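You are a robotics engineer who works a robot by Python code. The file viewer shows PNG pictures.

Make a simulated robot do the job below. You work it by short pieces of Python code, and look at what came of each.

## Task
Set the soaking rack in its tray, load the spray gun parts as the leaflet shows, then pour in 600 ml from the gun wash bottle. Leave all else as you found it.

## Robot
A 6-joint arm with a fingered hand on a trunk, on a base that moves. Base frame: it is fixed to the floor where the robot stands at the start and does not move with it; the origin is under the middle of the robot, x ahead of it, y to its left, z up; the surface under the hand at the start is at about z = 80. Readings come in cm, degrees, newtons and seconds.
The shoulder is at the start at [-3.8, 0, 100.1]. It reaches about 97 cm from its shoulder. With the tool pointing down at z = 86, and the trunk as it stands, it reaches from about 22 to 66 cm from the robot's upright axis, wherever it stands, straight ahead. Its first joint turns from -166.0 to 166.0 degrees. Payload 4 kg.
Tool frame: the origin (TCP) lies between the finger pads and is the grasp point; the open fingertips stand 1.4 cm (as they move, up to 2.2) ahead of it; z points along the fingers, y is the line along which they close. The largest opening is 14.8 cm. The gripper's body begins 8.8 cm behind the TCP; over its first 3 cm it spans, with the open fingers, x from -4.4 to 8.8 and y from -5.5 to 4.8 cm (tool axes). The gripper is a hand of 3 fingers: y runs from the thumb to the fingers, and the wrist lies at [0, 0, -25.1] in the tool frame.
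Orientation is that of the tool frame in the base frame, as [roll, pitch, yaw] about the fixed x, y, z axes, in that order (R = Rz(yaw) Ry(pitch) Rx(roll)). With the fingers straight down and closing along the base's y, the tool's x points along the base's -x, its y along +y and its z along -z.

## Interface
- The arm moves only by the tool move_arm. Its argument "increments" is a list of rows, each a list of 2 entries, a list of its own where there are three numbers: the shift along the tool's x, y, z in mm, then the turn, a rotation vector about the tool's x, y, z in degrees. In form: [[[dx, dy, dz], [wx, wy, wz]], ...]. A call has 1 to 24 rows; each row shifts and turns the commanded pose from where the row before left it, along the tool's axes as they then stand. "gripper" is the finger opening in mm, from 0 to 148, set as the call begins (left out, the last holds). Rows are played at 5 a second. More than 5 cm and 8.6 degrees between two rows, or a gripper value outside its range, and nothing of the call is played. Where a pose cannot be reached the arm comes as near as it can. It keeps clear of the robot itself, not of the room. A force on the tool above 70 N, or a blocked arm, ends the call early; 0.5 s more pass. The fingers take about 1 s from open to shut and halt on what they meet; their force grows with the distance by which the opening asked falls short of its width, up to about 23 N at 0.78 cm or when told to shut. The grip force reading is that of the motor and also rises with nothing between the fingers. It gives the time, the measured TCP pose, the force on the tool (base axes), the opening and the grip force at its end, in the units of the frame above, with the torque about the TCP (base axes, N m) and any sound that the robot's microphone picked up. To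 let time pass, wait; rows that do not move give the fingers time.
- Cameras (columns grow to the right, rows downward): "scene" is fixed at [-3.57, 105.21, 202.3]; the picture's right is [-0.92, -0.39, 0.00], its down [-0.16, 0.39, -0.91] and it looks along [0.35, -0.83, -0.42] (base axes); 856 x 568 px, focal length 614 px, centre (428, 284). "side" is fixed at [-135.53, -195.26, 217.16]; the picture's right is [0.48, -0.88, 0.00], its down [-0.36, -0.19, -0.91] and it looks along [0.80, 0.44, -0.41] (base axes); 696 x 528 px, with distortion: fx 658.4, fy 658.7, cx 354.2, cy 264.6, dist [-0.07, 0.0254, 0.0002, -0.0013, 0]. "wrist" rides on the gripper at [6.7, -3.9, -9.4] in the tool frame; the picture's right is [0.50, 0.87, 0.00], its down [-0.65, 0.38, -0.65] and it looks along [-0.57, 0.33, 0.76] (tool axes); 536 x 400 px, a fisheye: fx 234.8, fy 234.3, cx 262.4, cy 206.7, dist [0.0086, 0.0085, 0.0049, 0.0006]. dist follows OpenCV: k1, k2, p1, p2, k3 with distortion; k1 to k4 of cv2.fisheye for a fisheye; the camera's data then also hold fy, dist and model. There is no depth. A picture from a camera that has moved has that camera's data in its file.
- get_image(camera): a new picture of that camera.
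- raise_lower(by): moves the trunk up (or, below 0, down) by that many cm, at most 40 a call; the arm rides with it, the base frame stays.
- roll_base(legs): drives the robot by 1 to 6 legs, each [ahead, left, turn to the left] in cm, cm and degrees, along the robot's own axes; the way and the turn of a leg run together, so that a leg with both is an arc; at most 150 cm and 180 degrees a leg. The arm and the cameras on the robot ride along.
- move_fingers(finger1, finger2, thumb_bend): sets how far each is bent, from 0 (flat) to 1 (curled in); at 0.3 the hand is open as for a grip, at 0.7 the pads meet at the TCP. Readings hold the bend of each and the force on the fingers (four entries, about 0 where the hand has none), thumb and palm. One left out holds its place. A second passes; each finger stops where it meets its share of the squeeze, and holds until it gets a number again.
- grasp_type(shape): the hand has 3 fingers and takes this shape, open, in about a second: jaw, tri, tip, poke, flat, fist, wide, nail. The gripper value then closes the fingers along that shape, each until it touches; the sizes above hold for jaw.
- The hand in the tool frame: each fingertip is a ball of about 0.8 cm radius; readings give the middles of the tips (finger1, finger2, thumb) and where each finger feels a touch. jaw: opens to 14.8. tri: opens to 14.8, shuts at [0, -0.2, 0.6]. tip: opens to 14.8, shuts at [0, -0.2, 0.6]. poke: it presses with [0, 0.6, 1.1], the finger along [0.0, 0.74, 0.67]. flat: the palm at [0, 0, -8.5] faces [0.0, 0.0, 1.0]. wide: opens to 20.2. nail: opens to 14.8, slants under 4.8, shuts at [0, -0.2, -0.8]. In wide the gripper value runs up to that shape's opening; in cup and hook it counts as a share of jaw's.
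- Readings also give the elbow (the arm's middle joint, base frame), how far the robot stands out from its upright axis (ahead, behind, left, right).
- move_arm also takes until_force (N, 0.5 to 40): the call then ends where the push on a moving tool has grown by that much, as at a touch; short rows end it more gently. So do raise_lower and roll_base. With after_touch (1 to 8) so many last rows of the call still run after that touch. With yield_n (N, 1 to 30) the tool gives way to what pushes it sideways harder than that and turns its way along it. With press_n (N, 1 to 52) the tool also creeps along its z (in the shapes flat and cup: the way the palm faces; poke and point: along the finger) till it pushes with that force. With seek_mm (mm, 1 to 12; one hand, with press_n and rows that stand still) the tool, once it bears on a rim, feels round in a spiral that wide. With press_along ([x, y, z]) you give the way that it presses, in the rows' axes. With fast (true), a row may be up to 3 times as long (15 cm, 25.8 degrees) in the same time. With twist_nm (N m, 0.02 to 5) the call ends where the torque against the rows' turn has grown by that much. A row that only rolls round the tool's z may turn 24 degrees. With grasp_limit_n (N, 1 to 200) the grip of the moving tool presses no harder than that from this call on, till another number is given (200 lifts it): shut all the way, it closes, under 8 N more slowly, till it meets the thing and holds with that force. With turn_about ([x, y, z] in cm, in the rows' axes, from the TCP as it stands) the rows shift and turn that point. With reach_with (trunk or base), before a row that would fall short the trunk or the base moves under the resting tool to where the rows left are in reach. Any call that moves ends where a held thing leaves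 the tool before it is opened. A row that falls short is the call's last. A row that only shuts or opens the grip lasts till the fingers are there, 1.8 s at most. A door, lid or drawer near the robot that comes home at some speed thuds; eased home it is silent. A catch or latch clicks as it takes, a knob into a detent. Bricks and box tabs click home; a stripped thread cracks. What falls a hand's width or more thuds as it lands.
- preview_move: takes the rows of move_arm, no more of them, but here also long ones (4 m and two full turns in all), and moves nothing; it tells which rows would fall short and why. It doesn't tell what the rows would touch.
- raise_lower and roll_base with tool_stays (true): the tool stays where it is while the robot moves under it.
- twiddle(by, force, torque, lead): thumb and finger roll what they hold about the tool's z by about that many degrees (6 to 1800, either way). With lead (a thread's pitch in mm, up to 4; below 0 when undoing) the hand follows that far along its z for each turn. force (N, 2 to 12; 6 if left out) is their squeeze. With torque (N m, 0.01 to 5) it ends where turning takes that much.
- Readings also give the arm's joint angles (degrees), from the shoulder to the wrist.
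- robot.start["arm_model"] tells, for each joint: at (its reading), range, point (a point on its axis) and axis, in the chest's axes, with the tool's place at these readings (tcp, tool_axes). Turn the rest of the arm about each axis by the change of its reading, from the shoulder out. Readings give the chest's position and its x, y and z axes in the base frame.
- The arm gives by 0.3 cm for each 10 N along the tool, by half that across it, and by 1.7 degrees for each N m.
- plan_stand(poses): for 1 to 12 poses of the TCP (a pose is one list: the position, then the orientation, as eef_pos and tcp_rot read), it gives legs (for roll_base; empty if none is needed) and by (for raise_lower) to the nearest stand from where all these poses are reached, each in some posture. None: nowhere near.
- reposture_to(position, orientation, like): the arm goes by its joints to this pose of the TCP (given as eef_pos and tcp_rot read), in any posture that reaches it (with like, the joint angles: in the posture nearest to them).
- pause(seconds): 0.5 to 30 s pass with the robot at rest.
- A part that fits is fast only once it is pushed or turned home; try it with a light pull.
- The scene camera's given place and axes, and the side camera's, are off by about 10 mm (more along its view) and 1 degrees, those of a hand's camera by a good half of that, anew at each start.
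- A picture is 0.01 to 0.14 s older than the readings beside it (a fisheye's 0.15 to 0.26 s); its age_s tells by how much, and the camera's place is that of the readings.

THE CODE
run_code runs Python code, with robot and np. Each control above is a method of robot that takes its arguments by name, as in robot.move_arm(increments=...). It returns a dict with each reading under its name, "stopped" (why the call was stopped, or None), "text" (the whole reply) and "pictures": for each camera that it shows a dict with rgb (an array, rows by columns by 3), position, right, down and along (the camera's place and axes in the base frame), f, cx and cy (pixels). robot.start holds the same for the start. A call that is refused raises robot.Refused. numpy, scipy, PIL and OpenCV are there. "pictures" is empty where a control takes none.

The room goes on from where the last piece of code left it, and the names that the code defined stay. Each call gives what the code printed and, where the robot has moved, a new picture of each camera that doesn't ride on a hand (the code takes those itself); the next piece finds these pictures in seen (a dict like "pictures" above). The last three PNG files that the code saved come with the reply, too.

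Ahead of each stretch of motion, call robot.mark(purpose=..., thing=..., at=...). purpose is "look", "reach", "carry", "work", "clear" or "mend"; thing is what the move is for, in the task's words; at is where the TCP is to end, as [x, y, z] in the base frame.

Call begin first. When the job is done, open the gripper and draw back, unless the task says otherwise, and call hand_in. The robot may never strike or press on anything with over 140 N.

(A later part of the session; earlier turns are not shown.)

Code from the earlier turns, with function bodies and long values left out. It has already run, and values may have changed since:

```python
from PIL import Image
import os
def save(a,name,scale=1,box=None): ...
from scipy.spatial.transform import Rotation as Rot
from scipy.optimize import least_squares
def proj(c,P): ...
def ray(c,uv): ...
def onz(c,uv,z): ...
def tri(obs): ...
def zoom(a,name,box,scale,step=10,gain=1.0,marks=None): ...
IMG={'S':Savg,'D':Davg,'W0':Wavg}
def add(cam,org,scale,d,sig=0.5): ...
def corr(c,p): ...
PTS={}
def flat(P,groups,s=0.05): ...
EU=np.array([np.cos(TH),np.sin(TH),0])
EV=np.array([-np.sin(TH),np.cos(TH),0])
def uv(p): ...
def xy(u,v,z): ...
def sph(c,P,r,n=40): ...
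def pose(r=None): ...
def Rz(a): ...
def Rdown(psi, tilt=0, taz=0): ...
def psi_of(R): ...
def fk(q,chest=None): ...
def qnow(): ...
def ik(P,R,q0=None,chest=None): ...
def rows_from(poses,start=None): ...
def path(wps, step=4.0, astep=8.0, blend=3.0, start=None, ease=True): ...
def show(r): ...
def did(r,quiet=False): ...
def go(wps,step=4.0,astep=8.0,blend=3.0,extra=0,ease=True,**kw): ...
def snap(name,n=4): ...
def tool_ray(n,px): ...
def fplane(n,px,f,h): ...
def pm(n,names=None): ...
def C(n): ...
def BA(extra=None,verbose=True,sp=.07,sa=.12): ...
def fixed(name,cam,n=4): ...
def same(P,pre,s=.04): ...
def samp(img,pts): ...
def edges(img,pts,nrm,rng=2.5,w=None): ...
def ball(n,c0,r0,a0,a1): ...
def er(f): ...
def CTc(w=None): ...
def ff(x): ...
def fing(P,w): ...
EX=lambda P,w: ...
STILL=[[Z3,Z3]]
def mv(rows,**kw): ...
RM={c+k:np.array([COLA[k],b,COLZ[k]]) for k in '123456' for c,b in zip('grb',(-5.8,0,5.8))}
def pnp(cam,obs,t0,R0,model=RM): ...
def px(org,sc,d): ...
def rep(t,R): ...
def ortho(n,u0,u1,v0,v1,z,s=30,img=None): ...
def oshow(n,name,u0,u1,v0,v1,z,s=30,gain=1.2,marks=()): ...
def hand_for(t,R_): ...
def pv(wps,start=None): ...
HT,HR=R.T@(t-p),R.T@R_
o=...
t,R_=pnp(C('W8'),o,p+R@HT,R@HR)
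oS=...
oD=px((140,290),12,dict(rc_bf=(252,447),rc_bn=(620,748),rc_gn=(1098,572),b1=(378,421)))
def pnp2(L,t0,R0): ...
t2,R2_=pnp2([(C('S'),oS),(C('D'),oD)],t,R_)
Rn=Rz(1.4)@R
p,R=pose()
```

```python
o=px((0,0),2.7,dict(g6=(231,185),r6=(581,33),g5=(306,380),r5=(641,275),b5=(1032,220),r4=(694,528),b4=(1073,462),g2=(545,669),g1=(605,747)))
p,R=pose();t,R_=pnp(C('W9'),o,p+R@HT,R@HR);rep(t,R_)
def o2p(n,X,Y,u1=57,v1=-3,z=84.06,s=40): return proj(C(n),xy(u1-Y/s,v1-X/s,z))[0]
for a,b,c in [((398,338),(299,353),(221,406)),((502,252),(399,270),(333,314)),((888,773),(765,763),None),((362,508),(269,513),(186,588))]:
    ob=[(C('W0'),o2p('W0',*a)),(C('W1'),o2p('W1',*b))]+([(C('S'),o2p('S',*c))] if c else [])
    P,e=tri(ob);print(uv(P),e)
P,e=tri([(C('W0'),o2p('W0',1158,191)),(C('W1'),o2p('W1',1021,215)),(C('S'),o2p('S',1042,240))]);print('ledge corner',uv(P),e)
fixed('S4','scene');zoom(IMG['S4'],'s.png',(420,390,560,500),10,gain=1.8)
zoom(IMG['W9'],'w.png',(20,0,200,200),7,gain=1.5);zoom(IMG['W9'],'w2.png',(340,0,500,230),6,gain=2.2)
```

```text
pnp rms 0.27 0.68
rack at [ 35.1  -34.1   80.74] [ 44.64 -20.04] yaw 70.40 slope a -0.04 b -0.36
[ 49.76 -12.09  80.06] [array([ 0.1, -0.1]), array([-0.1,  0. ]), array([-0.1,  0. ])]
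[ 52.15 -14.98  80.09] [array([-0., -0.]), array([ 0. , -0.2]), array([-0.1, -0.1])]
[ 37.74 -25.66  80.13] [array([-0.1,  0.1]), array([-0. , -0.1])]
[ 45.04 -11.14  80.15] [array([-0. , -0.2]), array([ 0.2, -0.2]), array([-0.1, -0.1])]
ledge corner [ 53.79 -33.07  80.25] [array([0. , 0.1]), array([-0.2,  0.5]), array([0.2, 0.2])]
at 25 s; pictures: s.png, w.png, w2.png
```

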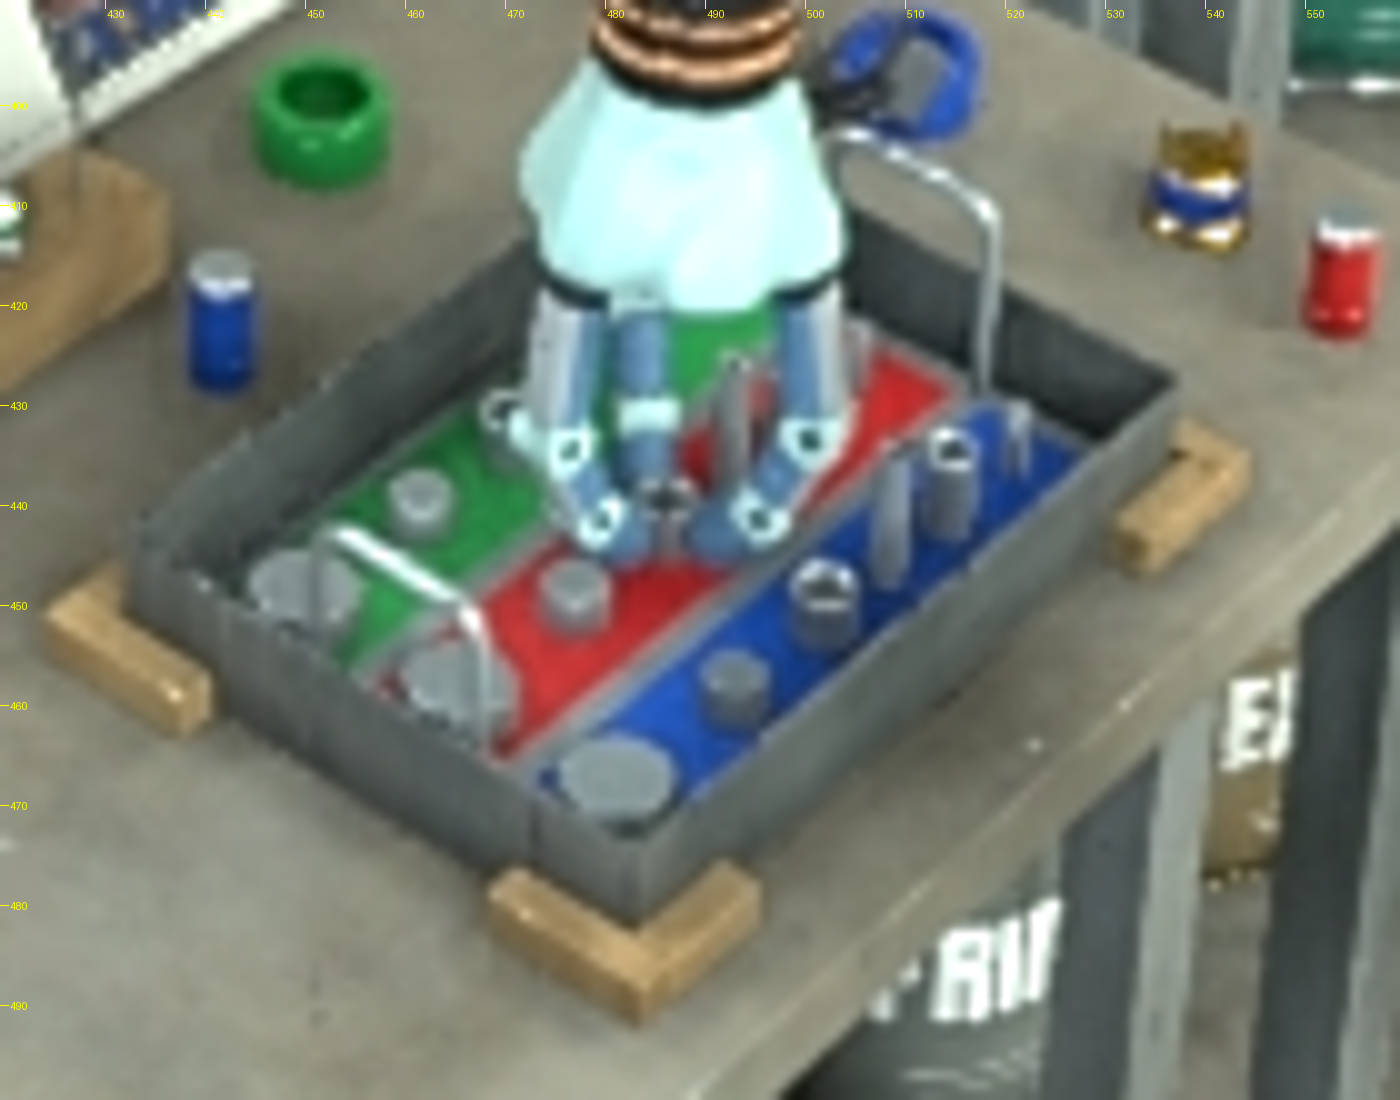

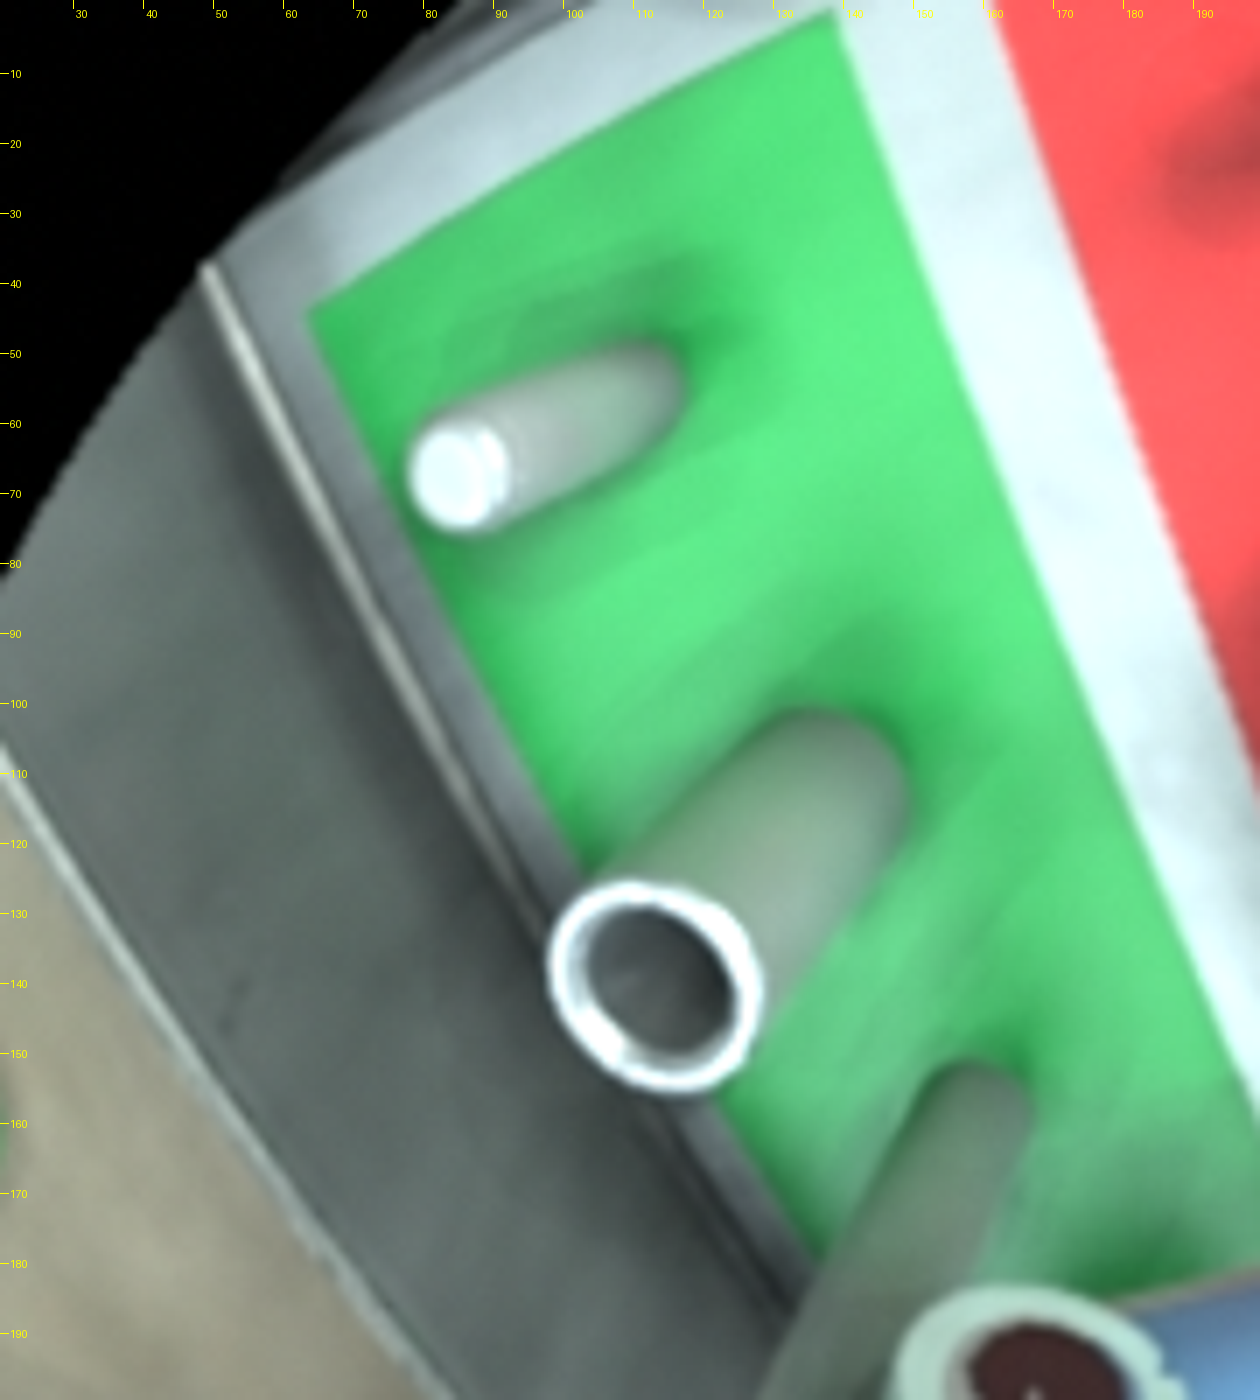

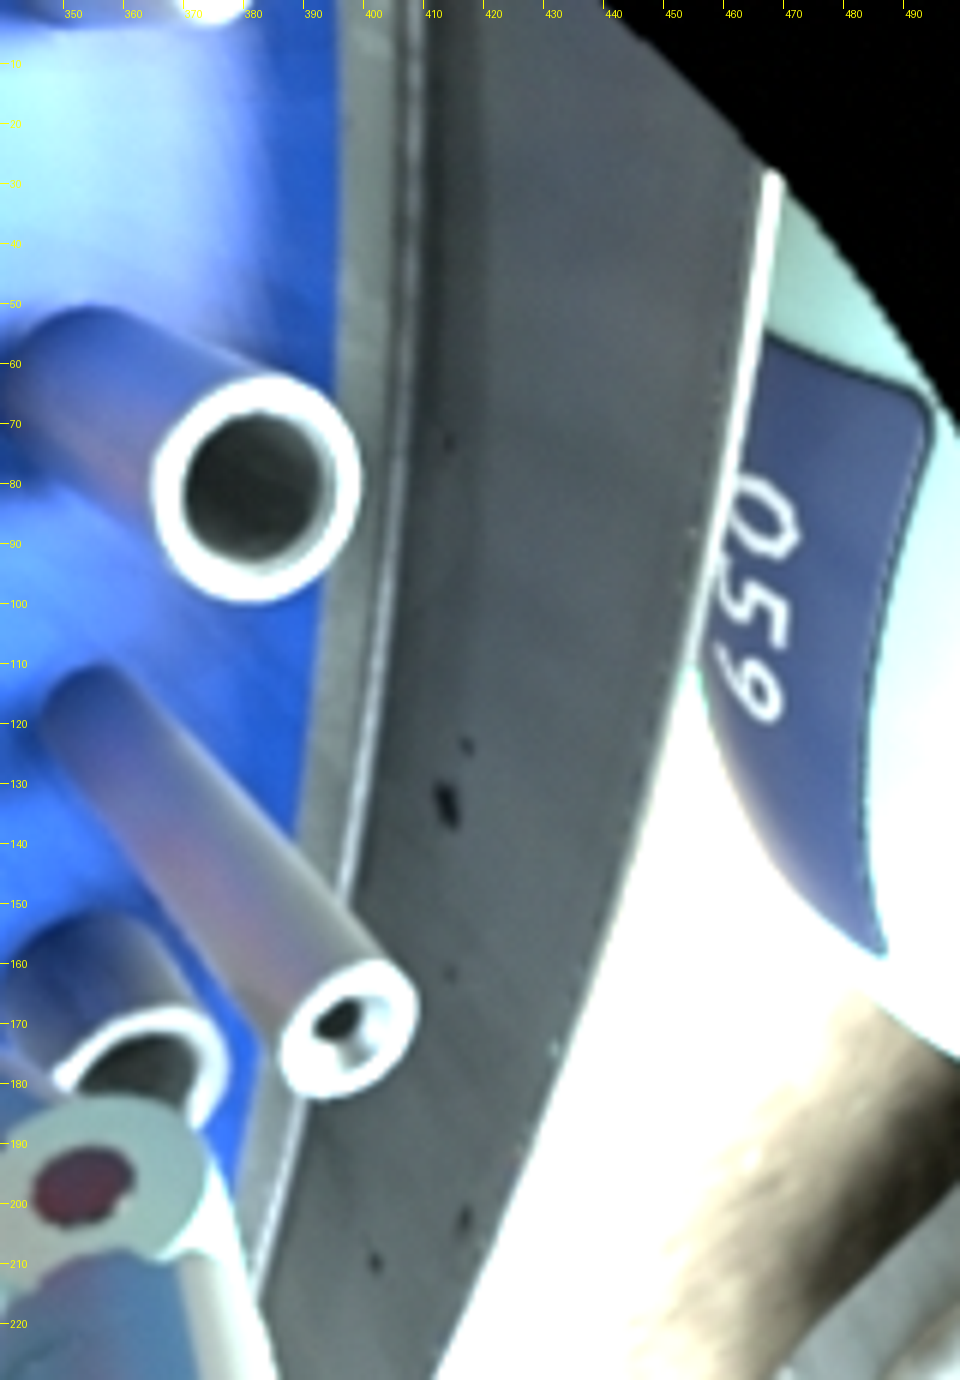

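```python
oS=px((420,390),10,dict(b1=(616,778),b2=(735,680),r2=(575,590),g2=(421,492),b3=(824,587),b4=(897,452),b5=(953,450),r1=(458,682),g1=(304,586)))
for z in (80.4,80.55,80.7): print(z,np.mean([uv(onz(C('S'),q,z+RM[n][2])-Rz(70.3)@RM[n]) for n,q in oS.items()],0))
from scipy.spatial import ConvexHull
def circ(c,r,ax=(0,0,1),n=48):
    ax=np.array(ax,float);ax/=np.linalg.norm(ax);a=np.cross(ax,[0.6,0.8,0.01]);a/=np.linalg.norm(a);b=np.cross(ax,a)
    t=np.linspace(0,2*np.pi,n,endpoint=False);return np.array(c)+r*(np.outer(np.cos(t),a)+np.outer(np.sin(t),b))
def hull(cam,base,prof,ax=(0,0,1)):
    ax=np.array(ax,float)/np.linalg.norm(ax)
    q=proj(cam,np.concatenate([circ(np.array(base)+ax*z,r,ax) for r,z in prof]));return ConvexHull(q)
def sdist(h,pts): return (pts@h.equations[:,:2].T+h.equations[:,2]).max(1)
def chroma(img,col):
    R_,G,B=[img[...,k].astype(float) for k in range(3)];s=R_+G+B+30
    return {'r':(R_-np.maximum(G,B))/s,'g':(G-np.maximum(R_,B))/s,'b':(B-np.maximum(R_,G))/s}[col]
def outline(h,step=1.5):
    V=h.points[h.vertices];V=np.r_[V,V[:1]];L=np.r_[0,np.cumsum(np.linalg.norm(np.diff(V,axis=0),axis=1))]
    s=np.arange(0,L[-1],step);P=np.stack([np.interp(s,L,V[:,0]),np.interp(s,L,V[:,1])],1)
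    T=np.roll(P,-1,0)-np.roll(P,1,0);N=np.stack([T[:,1],-T[:,0]],1);N/=np.linalg.norm(N,axis=1)[:,None];return P,N
CW={'r':[-1,.5,.5],'g':[.5,-1,.5],'b':[.5,.5,-1]}
def cedges(n,h,col,rng=3,frac=.35):
    P,N=outline(h);H,W=IMG[n].shape[:2];ok=(P[:,0]>3)&(P[:,0]<W-4)&(P[:,1]>3)&(P[:,1]<H-4);P,N=P[ok],N[ok]
    E,g=edges(IMG[n],P,N,rng,CW[col] if col else None);return E[g>frac*np.percentile(g,75)]
def fitcyl(views,col,x0,free,prof,rngs=(4,2.5,1.5),pic=None):
    # x: [x,y,z, more...]; prof(x)-> profile
    x=np.array(x0,float);free=list(free)
    for rng in rngs:
        E={n:cedges(n,hull(C(n),x[:3],prof(x)),col,rng if n[0]=='W' else min(rng,2)) for n in views}
        def f(y):
            xx=x.copy();xx[free]=y;return np.concatenate([sdist(hull(C(n),xx[:3],prof(xx)),E[n]) for n in views])
        s=least_squares(f,x[free],loss='cauchy',f_scale=.4,diff_step=1e-5);x[free]=s.x
    print('fit',x,uv(x[:3])[:2],'med',np.median(np.abs(s.fun)).round(2))
    if pic:
        tiles=[]
        for n in views:
            P,_=outline(hull(C(n),x[:3],prof(x)),2.5);c=P.mean(0);w=int(np.ptp(P,axis=0).max()*.5+8)
            zoom(IMG[n],'_t.png',(int(c[0])-w,int(c[1])-w,int(c[0])+w,int(c[1])+w),220/w,step=0,marks=P,gain=1.3);tiles.append(np.array(Image.open('_t.png').resize((440,440))))
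        os.remove('_t.png');Image.fromarray(np.concatenate(tiles,1)).save(pic)
    return x
rp=lambda x:[(x[3]-.15,0),(x[3],.15),(x[3],x[4]-.2),(x[3]-.2,x[4])]
RING={}
RING['g']=fitcyl(['W1','W2','W7','S'],'g',[*PTS['ring_g'][:2],79.95,2.1,2.1],[0,1,3,4],rp,pic='a.png')
RING['r']=fitcyl(['W0','W1','W2','S'],'r',[*PTS['ring_r'][:2],79.95,2.1,2.1],[0,1,3,4],rp,pic='b.png')
RING['b']=fitcyl(['W0','W1','S','D'],'b',[*PTS['ring_b'][:2],79.95,2.1,2.1],[0,1,3,4],rp,pic='c.png')
```

```text
80.4 [ 44.66 -20.25  80.4 ]
80.55 [ 44.56 -20.11  80.55]
80.7 [ 44.45 -19.97  80.7 ]
fit [ 51.4  -49.36  79.95   2.17   2.46] [ 65.18 -28.8 ] med 0.19
fit [ 43.2  -63.    79.95   2.22   2.21] [ 62.14 -44.42] med 0.19
fit [ 34.37 -59.23  79.95   2.25   2.22] [ 52.55 -43.91] med 0.13
at 25 s; pictures: a.png, b.png, c.png
```

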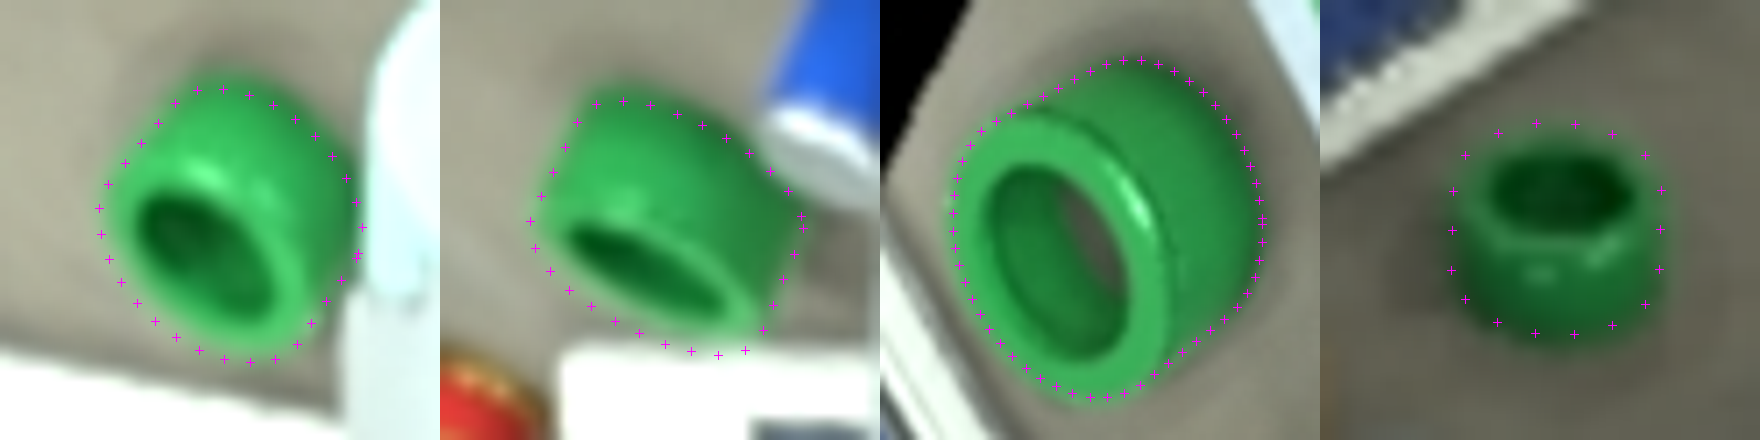

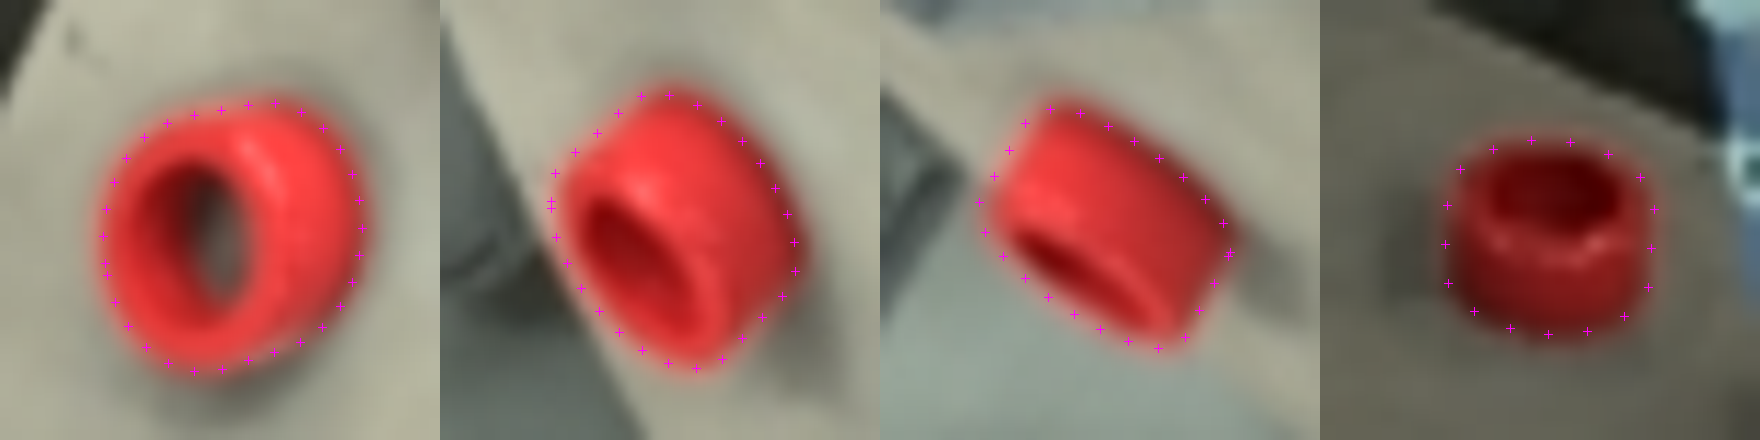

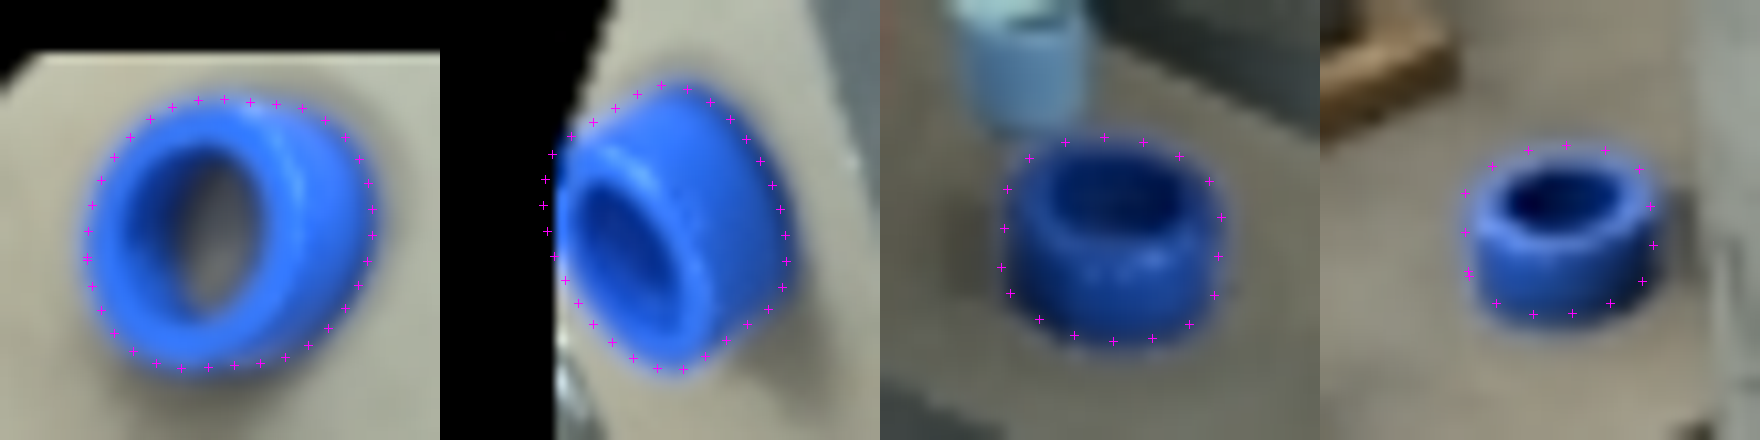

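```python
q=px((0,0),2.7,dict(a=(612,495),b=(458,535),c=(837,459),d=(955,535)))
print(fplane('W9',q['a'],'t',1.15),fplane('W9',q['b'],'t',1.15),fplane('W9',q['c'],'1',1.15),fplane('W9',q['d'],'1',1.15))
FT=np.array([[0.9,2.5,-1.15,4.35,-3.8],[1.5,2.9,-1.3,4.7,-3.95],[2.55,3.65,-1.45,5.2,-4.2],[4.0,4.76,-1.75,5.9,-4.6],[8.35,7.65,-1.8,6.55,-4.75]])
def handpts(rt):
    rt=np.broadcast_to(rt,3);P=[];Rr=[];lab=[]
    for f,r_ in zip('12t',rt):
        j=[np.interp(r_,FT[:,0],FT[:,k]) for k in range(1,5)];e=er(f);Z=np.array([0,0,1.])
        ch=[e*r_+Z*.6,e*j[0]+Z*j[1],e*j[2]+Z*j[3],e*3.85-Z*8.66];rad=[1.02,1.1,1.25,1.1]
        for k in range(3):
            for s in np.linspace(0,1,7)[:-1]:
                P.append(ch[k]+s*(ch[k+1]-ch[k]));Rr.append(rad[k] if s==0 else (1.02,1.0,1.1)[k]);lab.append(f+str(k))
    for a in range(0,360,30):
        for z in (-10.3,-12.5): P.append(np.array([3.3*np.cos(np.radians(a)),3.3*np.sin(np.radians(a)),z]));Rr.append(1.9);lab.append('palm')
    for z in (-17,-21,-25): P.append(np.array([0,0,z]));Rr.append(4.5);lab.append('wrist')
    P.append(np.array([7.0,-4.05,-10.3]));Rr.append(2.2);lab.append('cam')
    return np.array(P),np.array(Rr),lab
RK={'t':xy(44.6,-20.07,80.6),'R':Rz(70.4)}
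def seat(n): return RK['t']+RK['R']@(RM[n]*[1,1,0])
def sd_cyl(P,c,r,z0,z1):
    d=np.hypot(P[:,0]-c[0],P[:,1]-c[1])-r;h=np.maximum(P[:,2]-z1,z0-P[:,2]);return np.hypot(np.maximum(d,0),np.maximum(h,0))+np.minimum(np.maximum(d,h),0)
def sd_seg(P,a,b,r):
    t=np.clip((P-a)@(b-a)/((b-a)@(b-a)),0,1);return np.linalg.norm(P-a-t[:,None]*(b-a),axis=1)-r
def sd_box(P,u0,u1,v0,v1,z0,z1):
    Q=np.stack([P@EU,P@EV,P[:,2]],1);d=np.maximum(np.array([u0,v0,z0])-Q,Q-np.array([u1,v1,z1]));return np.linalg.norm(np.maximum(d,0),axis=1)+np.minimum(d.max(1),0)
PR={'1':1.5,'2':.95,'3':.98,'4':.58,'5':.87,'6':.4}
PLACED={}  # name -> (radius, top above plate)
def rack_sd(P,skip=(),placed=None):
    D={};z=RK['t'][2]
    for c in 'grb':
        for k in '123456':
            n=c+k
            if n in skip: continue
            D[n]=sd_cyl(P,seat(n),PR[k],z,z+RM[n][2])
            pl=(PLACED if placed is None else placed)
            if n in pl: D[n]=np.minimum(D[n],sd_cyl(P,seat(n),pl[n][0],z,z+pl[n][1]))
    for s in (1,-1):
        A=[RK['t']+RK['R']@np.array([s*12.35,b,h]) for b,h in((-2.75,0),(-2.75,6.9),(2.75,6.9),(2.75,0))]
        D['h%d'%s]=np.min([sd_seg(P,A[i],A[i+1],.27) for i in range(3)],0)
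    D['wfar']=sd_box(P,53.95,54.2,-33.6,-6.4,80,84.08);D['wnear']=sd_box(P,34.95,35.2,-33.6,-6.4,80,84.08)
    D['wleft']=sd_box(P,35,54.2,-6.65,-6.4,80,84.08);D['wright']=sd_box(P,35,54.2,-33.6,-33.35,80,84.08)
    D['plate']=P[:,2]-z
    return D
def clear(p,R,rt,sdf,ups=(0,.7,1.5,2.5,4,6),ign=()):
    H,rad,lab=handpts(rt);W=p+H@R.T;W=np.concatenate([W+[0,0,u] for u in ups]);rad=np.tile(rad,len(ups))
    D=sdf(W);best=(99,)
    for k,d in D.items():
        if k in ign: continue
        d=d-rad;i=d.argmin()
        if d[i]<best[0]: best=(round(float(d[i]),2),k,lab[i%len(lab)])
    return best
RG=(2.23,2.25)
for name,placed in [('r1',{}),('r1',{'g1':RG}),('r1',{'g1':RG,'b1':RG}),('g1',{}),('g1',{'r1':RG}),('b1',{}),('b1',{'r1':RG})]:
    sdf=lambda W:rack_sd(W,(name,),placed);s=seat(name)
    best=[]
    for psi in range(0,120,3):
        best.append((clear(s+[0,0,2.25],Rdown(psi),3.2,sdf,ign=('plate',)),clear(s+[0,0,2.25],Rdown(psi),3.55,sdf,ign=('plate',))[0],psi))
    print(name,list(placed),'outside',max(best))
    best=[]
    for az in range(0,360,5):   # az: direction of the inside finger, seen from the TCP
        e=np.array([np.cos(np.radians(az)),np.sin(np.radians(az)),0])
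        best.append((clear(s-1.72*e+[0,0,2.25],Rdown(az-180),[1.85,1.55,1.85],sdf,ign=('plate',)),az))
    print('   pinch',sorted(best)[::-1][:3])
```

```text
[ 2.61 -2.03] [ 4.63 -4.35] [ 3.18 -1.3 ] [ 4.47 -4.22]
r1 [] outside ((-0.32, 'h1', 't1'), -0.29, 69)
   pinch [((0.33, 'h1', '22'), 0), ((0.29, 'h1', '22'), 140), ((0.22, 'h1', 't1'), 145)]
r1 ['g1'] outside ((-0.32, 'h1', 't1'), -0.29, 69)
   pinch [((0.33, 'h1', '22'), 0), ((0.17, 'h1', '11'), 355), ((0.08, 'h1', '22'), 5)]
r1 ['g1', 'b1'] outside ((-0.32, 'h1', 't1'), -0.29, 69)
   pinch [((-0.22, 'b1', '10'), 350), ((-0.26, 'g1', 't0'), 150), ((-0.45, 'b1', '10'), 355)]
g1 [] outside ((-0.24, 'wfar', '11'), -0.36, 87)
   pinch [((0.63, 'g2', 't0'), 55), ((0.5, 'g2', 't0'), 50), ((0.5, 'g2', 't0'), 25)]
g1 ['r1'] outside ((-0.5, 'wfar', '11'), -0.69, 81)
   pinch [((0.51, 'r1', '10'), 55), ((0.4, 'wfar', 't1'), 60), ((0.21, 'r1', '10'), 50)]
b1 [] outside ((-0.21, 'wnear', 't1'), -0.34, 51)
   pinch [((0.65, 'wnear', '11'), 85), ((0.52, 'b2', '10'), 90), ((0.48, 'b2', '10'), 115)]
b1 ['r1'] outside ((-0.6, 'wnear', 't1'), -0.75, 60)
   pinch [((0.55, 'r1', 't0'), 85), ((0.32, 'wnear', '11'), 80), ((0.26, 'r1', 't0'), 90)]
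at 25 s; pictures: none, as the robot has not moved
```

```python
def ringpose(s,psi,tilt,taz,rt=3.18,depth=.45,h=2.25,lift=0):
    R=Rdown(psi,tilt,taz);tips=np.array([er(f)*rt+[0,0,.6] for f in '12t'])@R.T
    c=tips.mean(0);p=s-c*[1,1,0]+[0,0,h+lift-depth-tips[:,2].max()];return p,R
for name,placed in [('r1',{}),('r1',{'g1':RG,'b1':RG}),('g1',{}),('g1',{'r1':RG}),('b1',{}),('b1',{'r1':RG})]:
    sdf=lambda W:rack_sd(W,(name,),placed);s=seat(name)
    for tilt in (0,5,9):
        best=[]
        for psi in range(0,120,3):
            for taz in (range(0,360,20) if tilt else [0]):
                p,R=ringpose(s,psi,tilt,taz,lift=.2)
                best.append((clear(p,R,3.18,sdf,ups=(0,1,2,3.5),ign=('plate',)),psi,taz))
        print(name,list(placed),tilt,max(best))
```

```text
r1 [] 0 ((-0.32, 'h1', 't1'), 69, 0)
r1 [] 5 ((-0.17, 'h1', 't0'), 69, 240)
r1 [] 9 ((-0.1, 'h1', 't0'), 69, 260)
r1 ['g1', 'b1'] 0 ((-0.32, 'h1', 't1'), 69, 0)
r1 ['g1', 'b1'] 5 ((-0.17, 'h1', 't0'), 69, 240)
r1 ['g1', 'b1'] 9 ((-0.1, 'h1', 't0'), 69, 260)
g1 [] 0 ((-0.05, 'wfar', '10'), 87, 0)
g1 [] 5 ((0.09, 'wleft', '10'), 87, 180)
g1 [] 9 ((0.21, 'wfar', '10'), 87, 200)
g1 ['r1'] 0 ((-0.48, 'r1', 't0'), 84, 0)
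g1 ['r1'] 5 ((-0.38, 'r1', 't0'), 81, 260)
g1 ['r1'] 9 ((-0.38, 'r1', 't0'), 81, 260)
b1 [] 0 ((-0.03, 'wnear', 't0'), 51, 0)
b1 [] 5 ((0.11, 'wnear', 't0'), 51, 300)
b1 [] 9 ((0.2, 'wnear', 't0'), 48, 260)
b1 ['r1'] 0 ((-0.47, 'r1', '10'), 57, 0)
b1 ['r1'] 5 ((-0.42, 'wnear', 't0'), 63, 300)
b1 ['r1'] 9 ((-0.45, 'wnear', 't0'), 60, 240)
at 25 s; pictures: none, as the robot has not moved
```

```python
for n,a,b in [('lf_tr',(428.2,301.7),(305,274)),('shelf_fl',(571,85),(245,103)),('shelf_bl',(455,70),(348,88))]:
    P,e=tri([(C('S'),np.array(a)),(C('D'),np.array(b))]);print(n,uv(P),e)
for n,a,b in [('cap_b',(420+1199/10-.5,390+205/10-.5),(140+1030/12-.5,290+975/12-.5)),('knob_r',(420+1347/10-.5,390+226/10-.5),(140+822/12-.5,290+930/12-.5))]:
    P,e=tri([(C('S'),np.array(a)),(C('D'),np.array(b))]);print(n,uv(P),e);PTS[n]=P
for n in ['lf_bl','lf_br','cap_r','cap_g','knob_b','knob_g','needle_r','needle_g','needle_b','valve_r','valve_g','valve_b','noz_r','noz_g','noz_b','blk_pm','o_red']: print(n,uv(PTS[n]))
print('can',uv(onz(C('S'),(230+595/9,400+505/9),91.5)),'can base',uv(onz(C('S'),(230+625/9,400+925/9),80)),'can2',uv(onz(C('S'),(230+232/9,400+352/9),91.5)),'wall',uv(onz(C('S'),(230+470/9,400+342/9),80)))
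print('bottle',uv(tri([(C('S'),np.array([230+283/9,400+408/9])),(C('W1'),np.array([1352/2.7,885/2.7]))])[0]),uv(onz(C('S'),(230+395/9,400+1225/9),80)))
```

```text
lf_tr [ 85.41 -40.11 105.31] [array([1.3, 2.5]), array([ 1.1, -2.1])]
shelf_fl [ 50.15 -58.48 179.11] [array([-0.1, -0.9]), array([-0.1,  0.8])]
shelf_bl [ 91.9  -58.66 179.25] [array([0.1, 0.5]), array([ 0.1, -0.4])]
cap_b [ 42.04 -45.35  80.26] [array([0., 0.]), array([ 0., -0.])]
knob_r [ 35.93 -43.69  83.67] [array([-0.2, -0.3]), array([-0.2,  0.2])]
lf_bl [71.8   2.44 80.21]
lf_br [ 70.74 -39.41  80.2 ]
cap_r [ 72.94 -45.45  80.72]
cap_g [81.93 10.62 80.66]
knob_b [ 60.1  -18.08  83.63]
knob_g [74.93 12.11 83.63]
needle_r [ 66.69 -18.62  91.91]
needle_g [66.27  0.28 91.9 ]
needle_b [66.82  4.1  91.91]
valve_r [66.45 -7.23 83.94]
valve_g [66.48 -3.43 83.92]
valve_b [66.56  7.93 83.93]
noz_r [ 66.47 -11.05  84.02]
noz_g [ 66.42 -14.86  84.03]
noz_b [66.56 11.78 84.03]
blk_pm [ 68.49 -20.48  82.86]
o_red [43.49 24.43 81.8 ]
can [70.85 28.   91.5 ] can base [66.93 31.1  80.  ] can2 [84.46 31.37 91.5 ] wall [91.82 18.8  80.  ]
bottle [ 63.33  41.4  105.3 ] [62.69 42.08 80.  ]
at 25 s; pictures: none, as the robot has not moved
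```

```python
OBJ={ # name: (xy, radius, top z)
 'ring_b':(RING['b'][:2],2.25,82.25),'ring_r':(RING['r'][:2],2.25,82.25),'ring_g':(RING['g'][:2],2.25,82.25),
 'cap_b':(PTS['cap_b'][:2],1.7,83.6),'cap_r':(PTS['cap_r'][:2],1.7,83.6),'cap_g':(PTS['cap_g'][:2],1.7,83.6),
 'knob_b':(PTS['knob_b'][:2],1.05,83.7),'knob_r':(PTS['knob_r'][:2],1.05,83.7),'knob_g':(PTS['knob_g'][:2],1.05,83.7)}
for c in 'rgb':
    OBJ['needle_'+c]=(PTS['needle_'+c][:2],.45,94.2);OBJ['valve_'+c]=(PTS['valve_'+c][:2],.65,84.9);OBJ['noz_'+c]=(PTS['noz_'+c][:2],.95,85.3)
OBJ['can1']=(xy(71.5,28.5,0)[:2],6,93);OBJ['can2']=(xy(84.5,31.4,0)[:2],6,93);OBJ['bottle']=(xy(63,41.8,0)[:2],4.3,106)
def env_sd(P,skip=()):
    D=rack_sd(P,skip);D['plate']=sd_box(P,35,54.2,-33.6,-6.4,79,RK['t'][2])
    D['table']=sd_box(P,31.2,92,-52,200,76,80.0)
    for n,(c,r_,z) in OBJ.items():
        if n not in skip: D[n]=sd_cyl(P,c,r_,80,z)
    D['block']=sd_box(P,64.1,68.8,-20.6,14,80,82.95);D['block2']=sd_box(P,48.5,53.5,21,46,80,85.5);D['needle2']=sd_box(P,50.3,51.7,34.3,35.7,80,94.5)
    u,v,z=P@EU,P@EV,P[:,2];u0=71.3+(v+18.5)*.025
    d=np.stack([(u0-u)*.866+(z-80)*.5,v-2.7,-39.8-v,z-106.5],1);D['leaflet']=np.linalg.norm(np.maximum(d,0),axis=1)+np.minimum(d.max(1),0)
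    D['wall']=92-u;D['shelf']=sd_box(P,49,93,-140,-57.5,0,180)
    return D
def pathclear(poses,rt,skip=(),held=None,ign=()):
    best=(99,);p0,R0=pose()
    for i,(p,R) in enumerate(poses):
        for s in (.5,1):
            pp=p0+s*(p-p0);c=clear(pp,R,rt,lambda W:env_sd(W,skip),ups=(0,),ign=ign)+(i,)
            if c<best:best=c
            if held is not None:
                W=pp+np.array([h[0] for h in held])@R.T
                for k,d in env_sd(W,skip).items():
                    m=(round(float((d-np.array([h[1] for h in held])).min()),2),k,'held',i)
                    if m<best and k not in ign:best=m
        p0,R0=p,R
    return best
def E(az): return np.array([np.cos(np.radians(az)),np.sin(np.radians(az)),0])
robot.mark(purpose='clear',thing='soaking rack',at=[35.1,-34.4,89.5])
r=mv(STILL,gripper=24)
p,R=pose();psi=130
tgt=np.r_[RING['b'][:2],86.0]-2.4*E(psi+60)
wps=[(p+[0,0,4.2],None),(p+xy(1.5,-2,9.0),Rdown(222)),(tgt+[0,0,5.0]+xy(-1,3,0),Rdown(142)),(tgt,Rdown(psi))]
print(pathclear(path(wps)[1:],2.25,ign=('r3',)),len(path(wps)),ik(tgt,Rdown(psi),qnow()+[0,0,0,0,0,90]))
```

```text
t 26.6 pos [ 35.1  -34.4   82.39] uv [ 44.75 -20.32] psi 238.7 zax [-0.008, 0.095, -0.995] F [0.1, 1.4, 1.8] T [-0.01, 0.03, 0.0] w 2.23 gf 0.1 ff [0.0, 0.0, 0.0, 0.0, 1.5, 0.0] q [24.4, 6.9, 0.0, 130.7, 16.2, 35.8, -156.4] STOP: None
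   > mean force: [-0.22, 0.05, -0.14]
   > touch: [-, -, [0.53, -1.83, 1.36]]
   > joints allow a turn about the tool's z of: [330.0, -10.0]
(0.72, 'r4', 't0', 0) 16 (array([ 48.73,  21.88, 101.35,  11.12,  49.79, -65.41]), np.float64(1.956025308297478e-06))
at 27 s; pictures: scene, side
```

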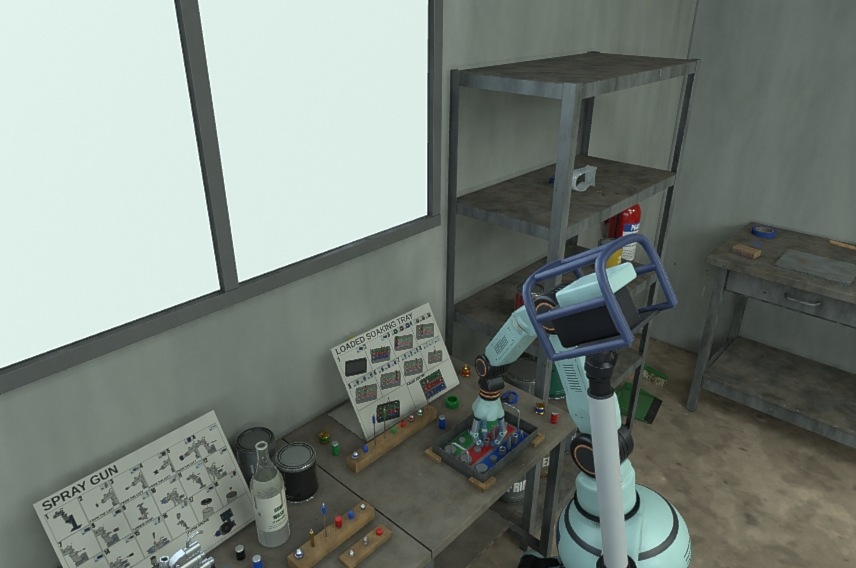

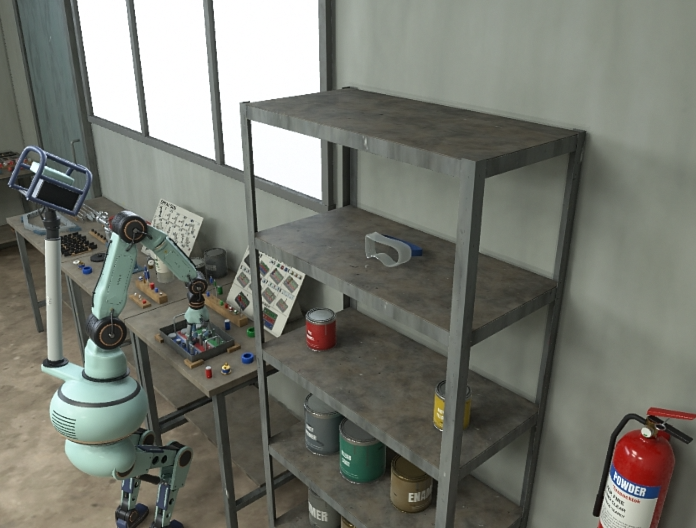

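```python
r=go([(p+[0,0,5.6],None)],step=2.8)
snap('W10')
robot.mark(purpose='reach',thing='blue retaining ring',at=[*tgt[:2].round(1),82.4])
wps=[(p+xy(1.5,-3,9.0),Rdown(220)),(tgt+[0,0,5.0]+xy(-1,3,0),Rdown(142)),(tgt,Rdown(psi))]
print(pathclear(path(wps),2.25))
r=go(wps,extra=2);print(r['fingertips'])
snap('W11');zoom(IMG['W11'],'w.png',(0,0,536,400),2.7,step=20)
zoom(IMG['W10'],'w0.png',(0,0,536,400),2.7,step=20)
x=fitcyl(['W11'],'b',RING['b'],[0,1,3,4],rp,pic='a.png')
```

```text
t 27.9 pos [ 35.09 -34.36  87.87] uv [ 44.73 -20.29] psi 238.7 zax [-0.007, 0.096, -0.995] F [-0.3, 0.3, 0.6] T [-0.01, 0.02, 0.01] w 2.4 gf 0.2 ff [0.0, 0.1, 0.0, 0.1, 0.0, 0.0] q [25.1, 0.2, 0.0, 128.2, 13.6, 44.8, -153.5] STOP: None
   > joints allow a turn about the tool's z of: [320.0, -20.0]
(1.54, 'r4', 't0', 0)
t 31.4 pos [ 36.8  -58.92  85.72] uv [ 54.73 -42.78] psi 130.3 zax [0.001, 0.005, -1.0] F [0.0, 0.2, 0.6] T [-0.01, -0.02, 0.01] w 2.41 gf 0.0 ff [0.1, 0.0, 0.0, 0.0, 0.1, 0.0] q [48.6, 22.1, 0.0, 101.4, 11.4, 49.6, -65.8] STOP: None
   > mean force: [-0.48, -0.17, -0.06]
   > joints allow a turn about the tool's z of: [230.0, -100.0]
[[1.75, 0.98, 0.64], [-1.65, 1.03, 0.61], [0.0, -1.98, 0.61]]
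fit [ 34.26 -59.44  79.95   2.18   2.41] [ 52.52 -44.14] med 0.08
at 31 s; pictures: scene, side, w.png, w0.png, a.png
```

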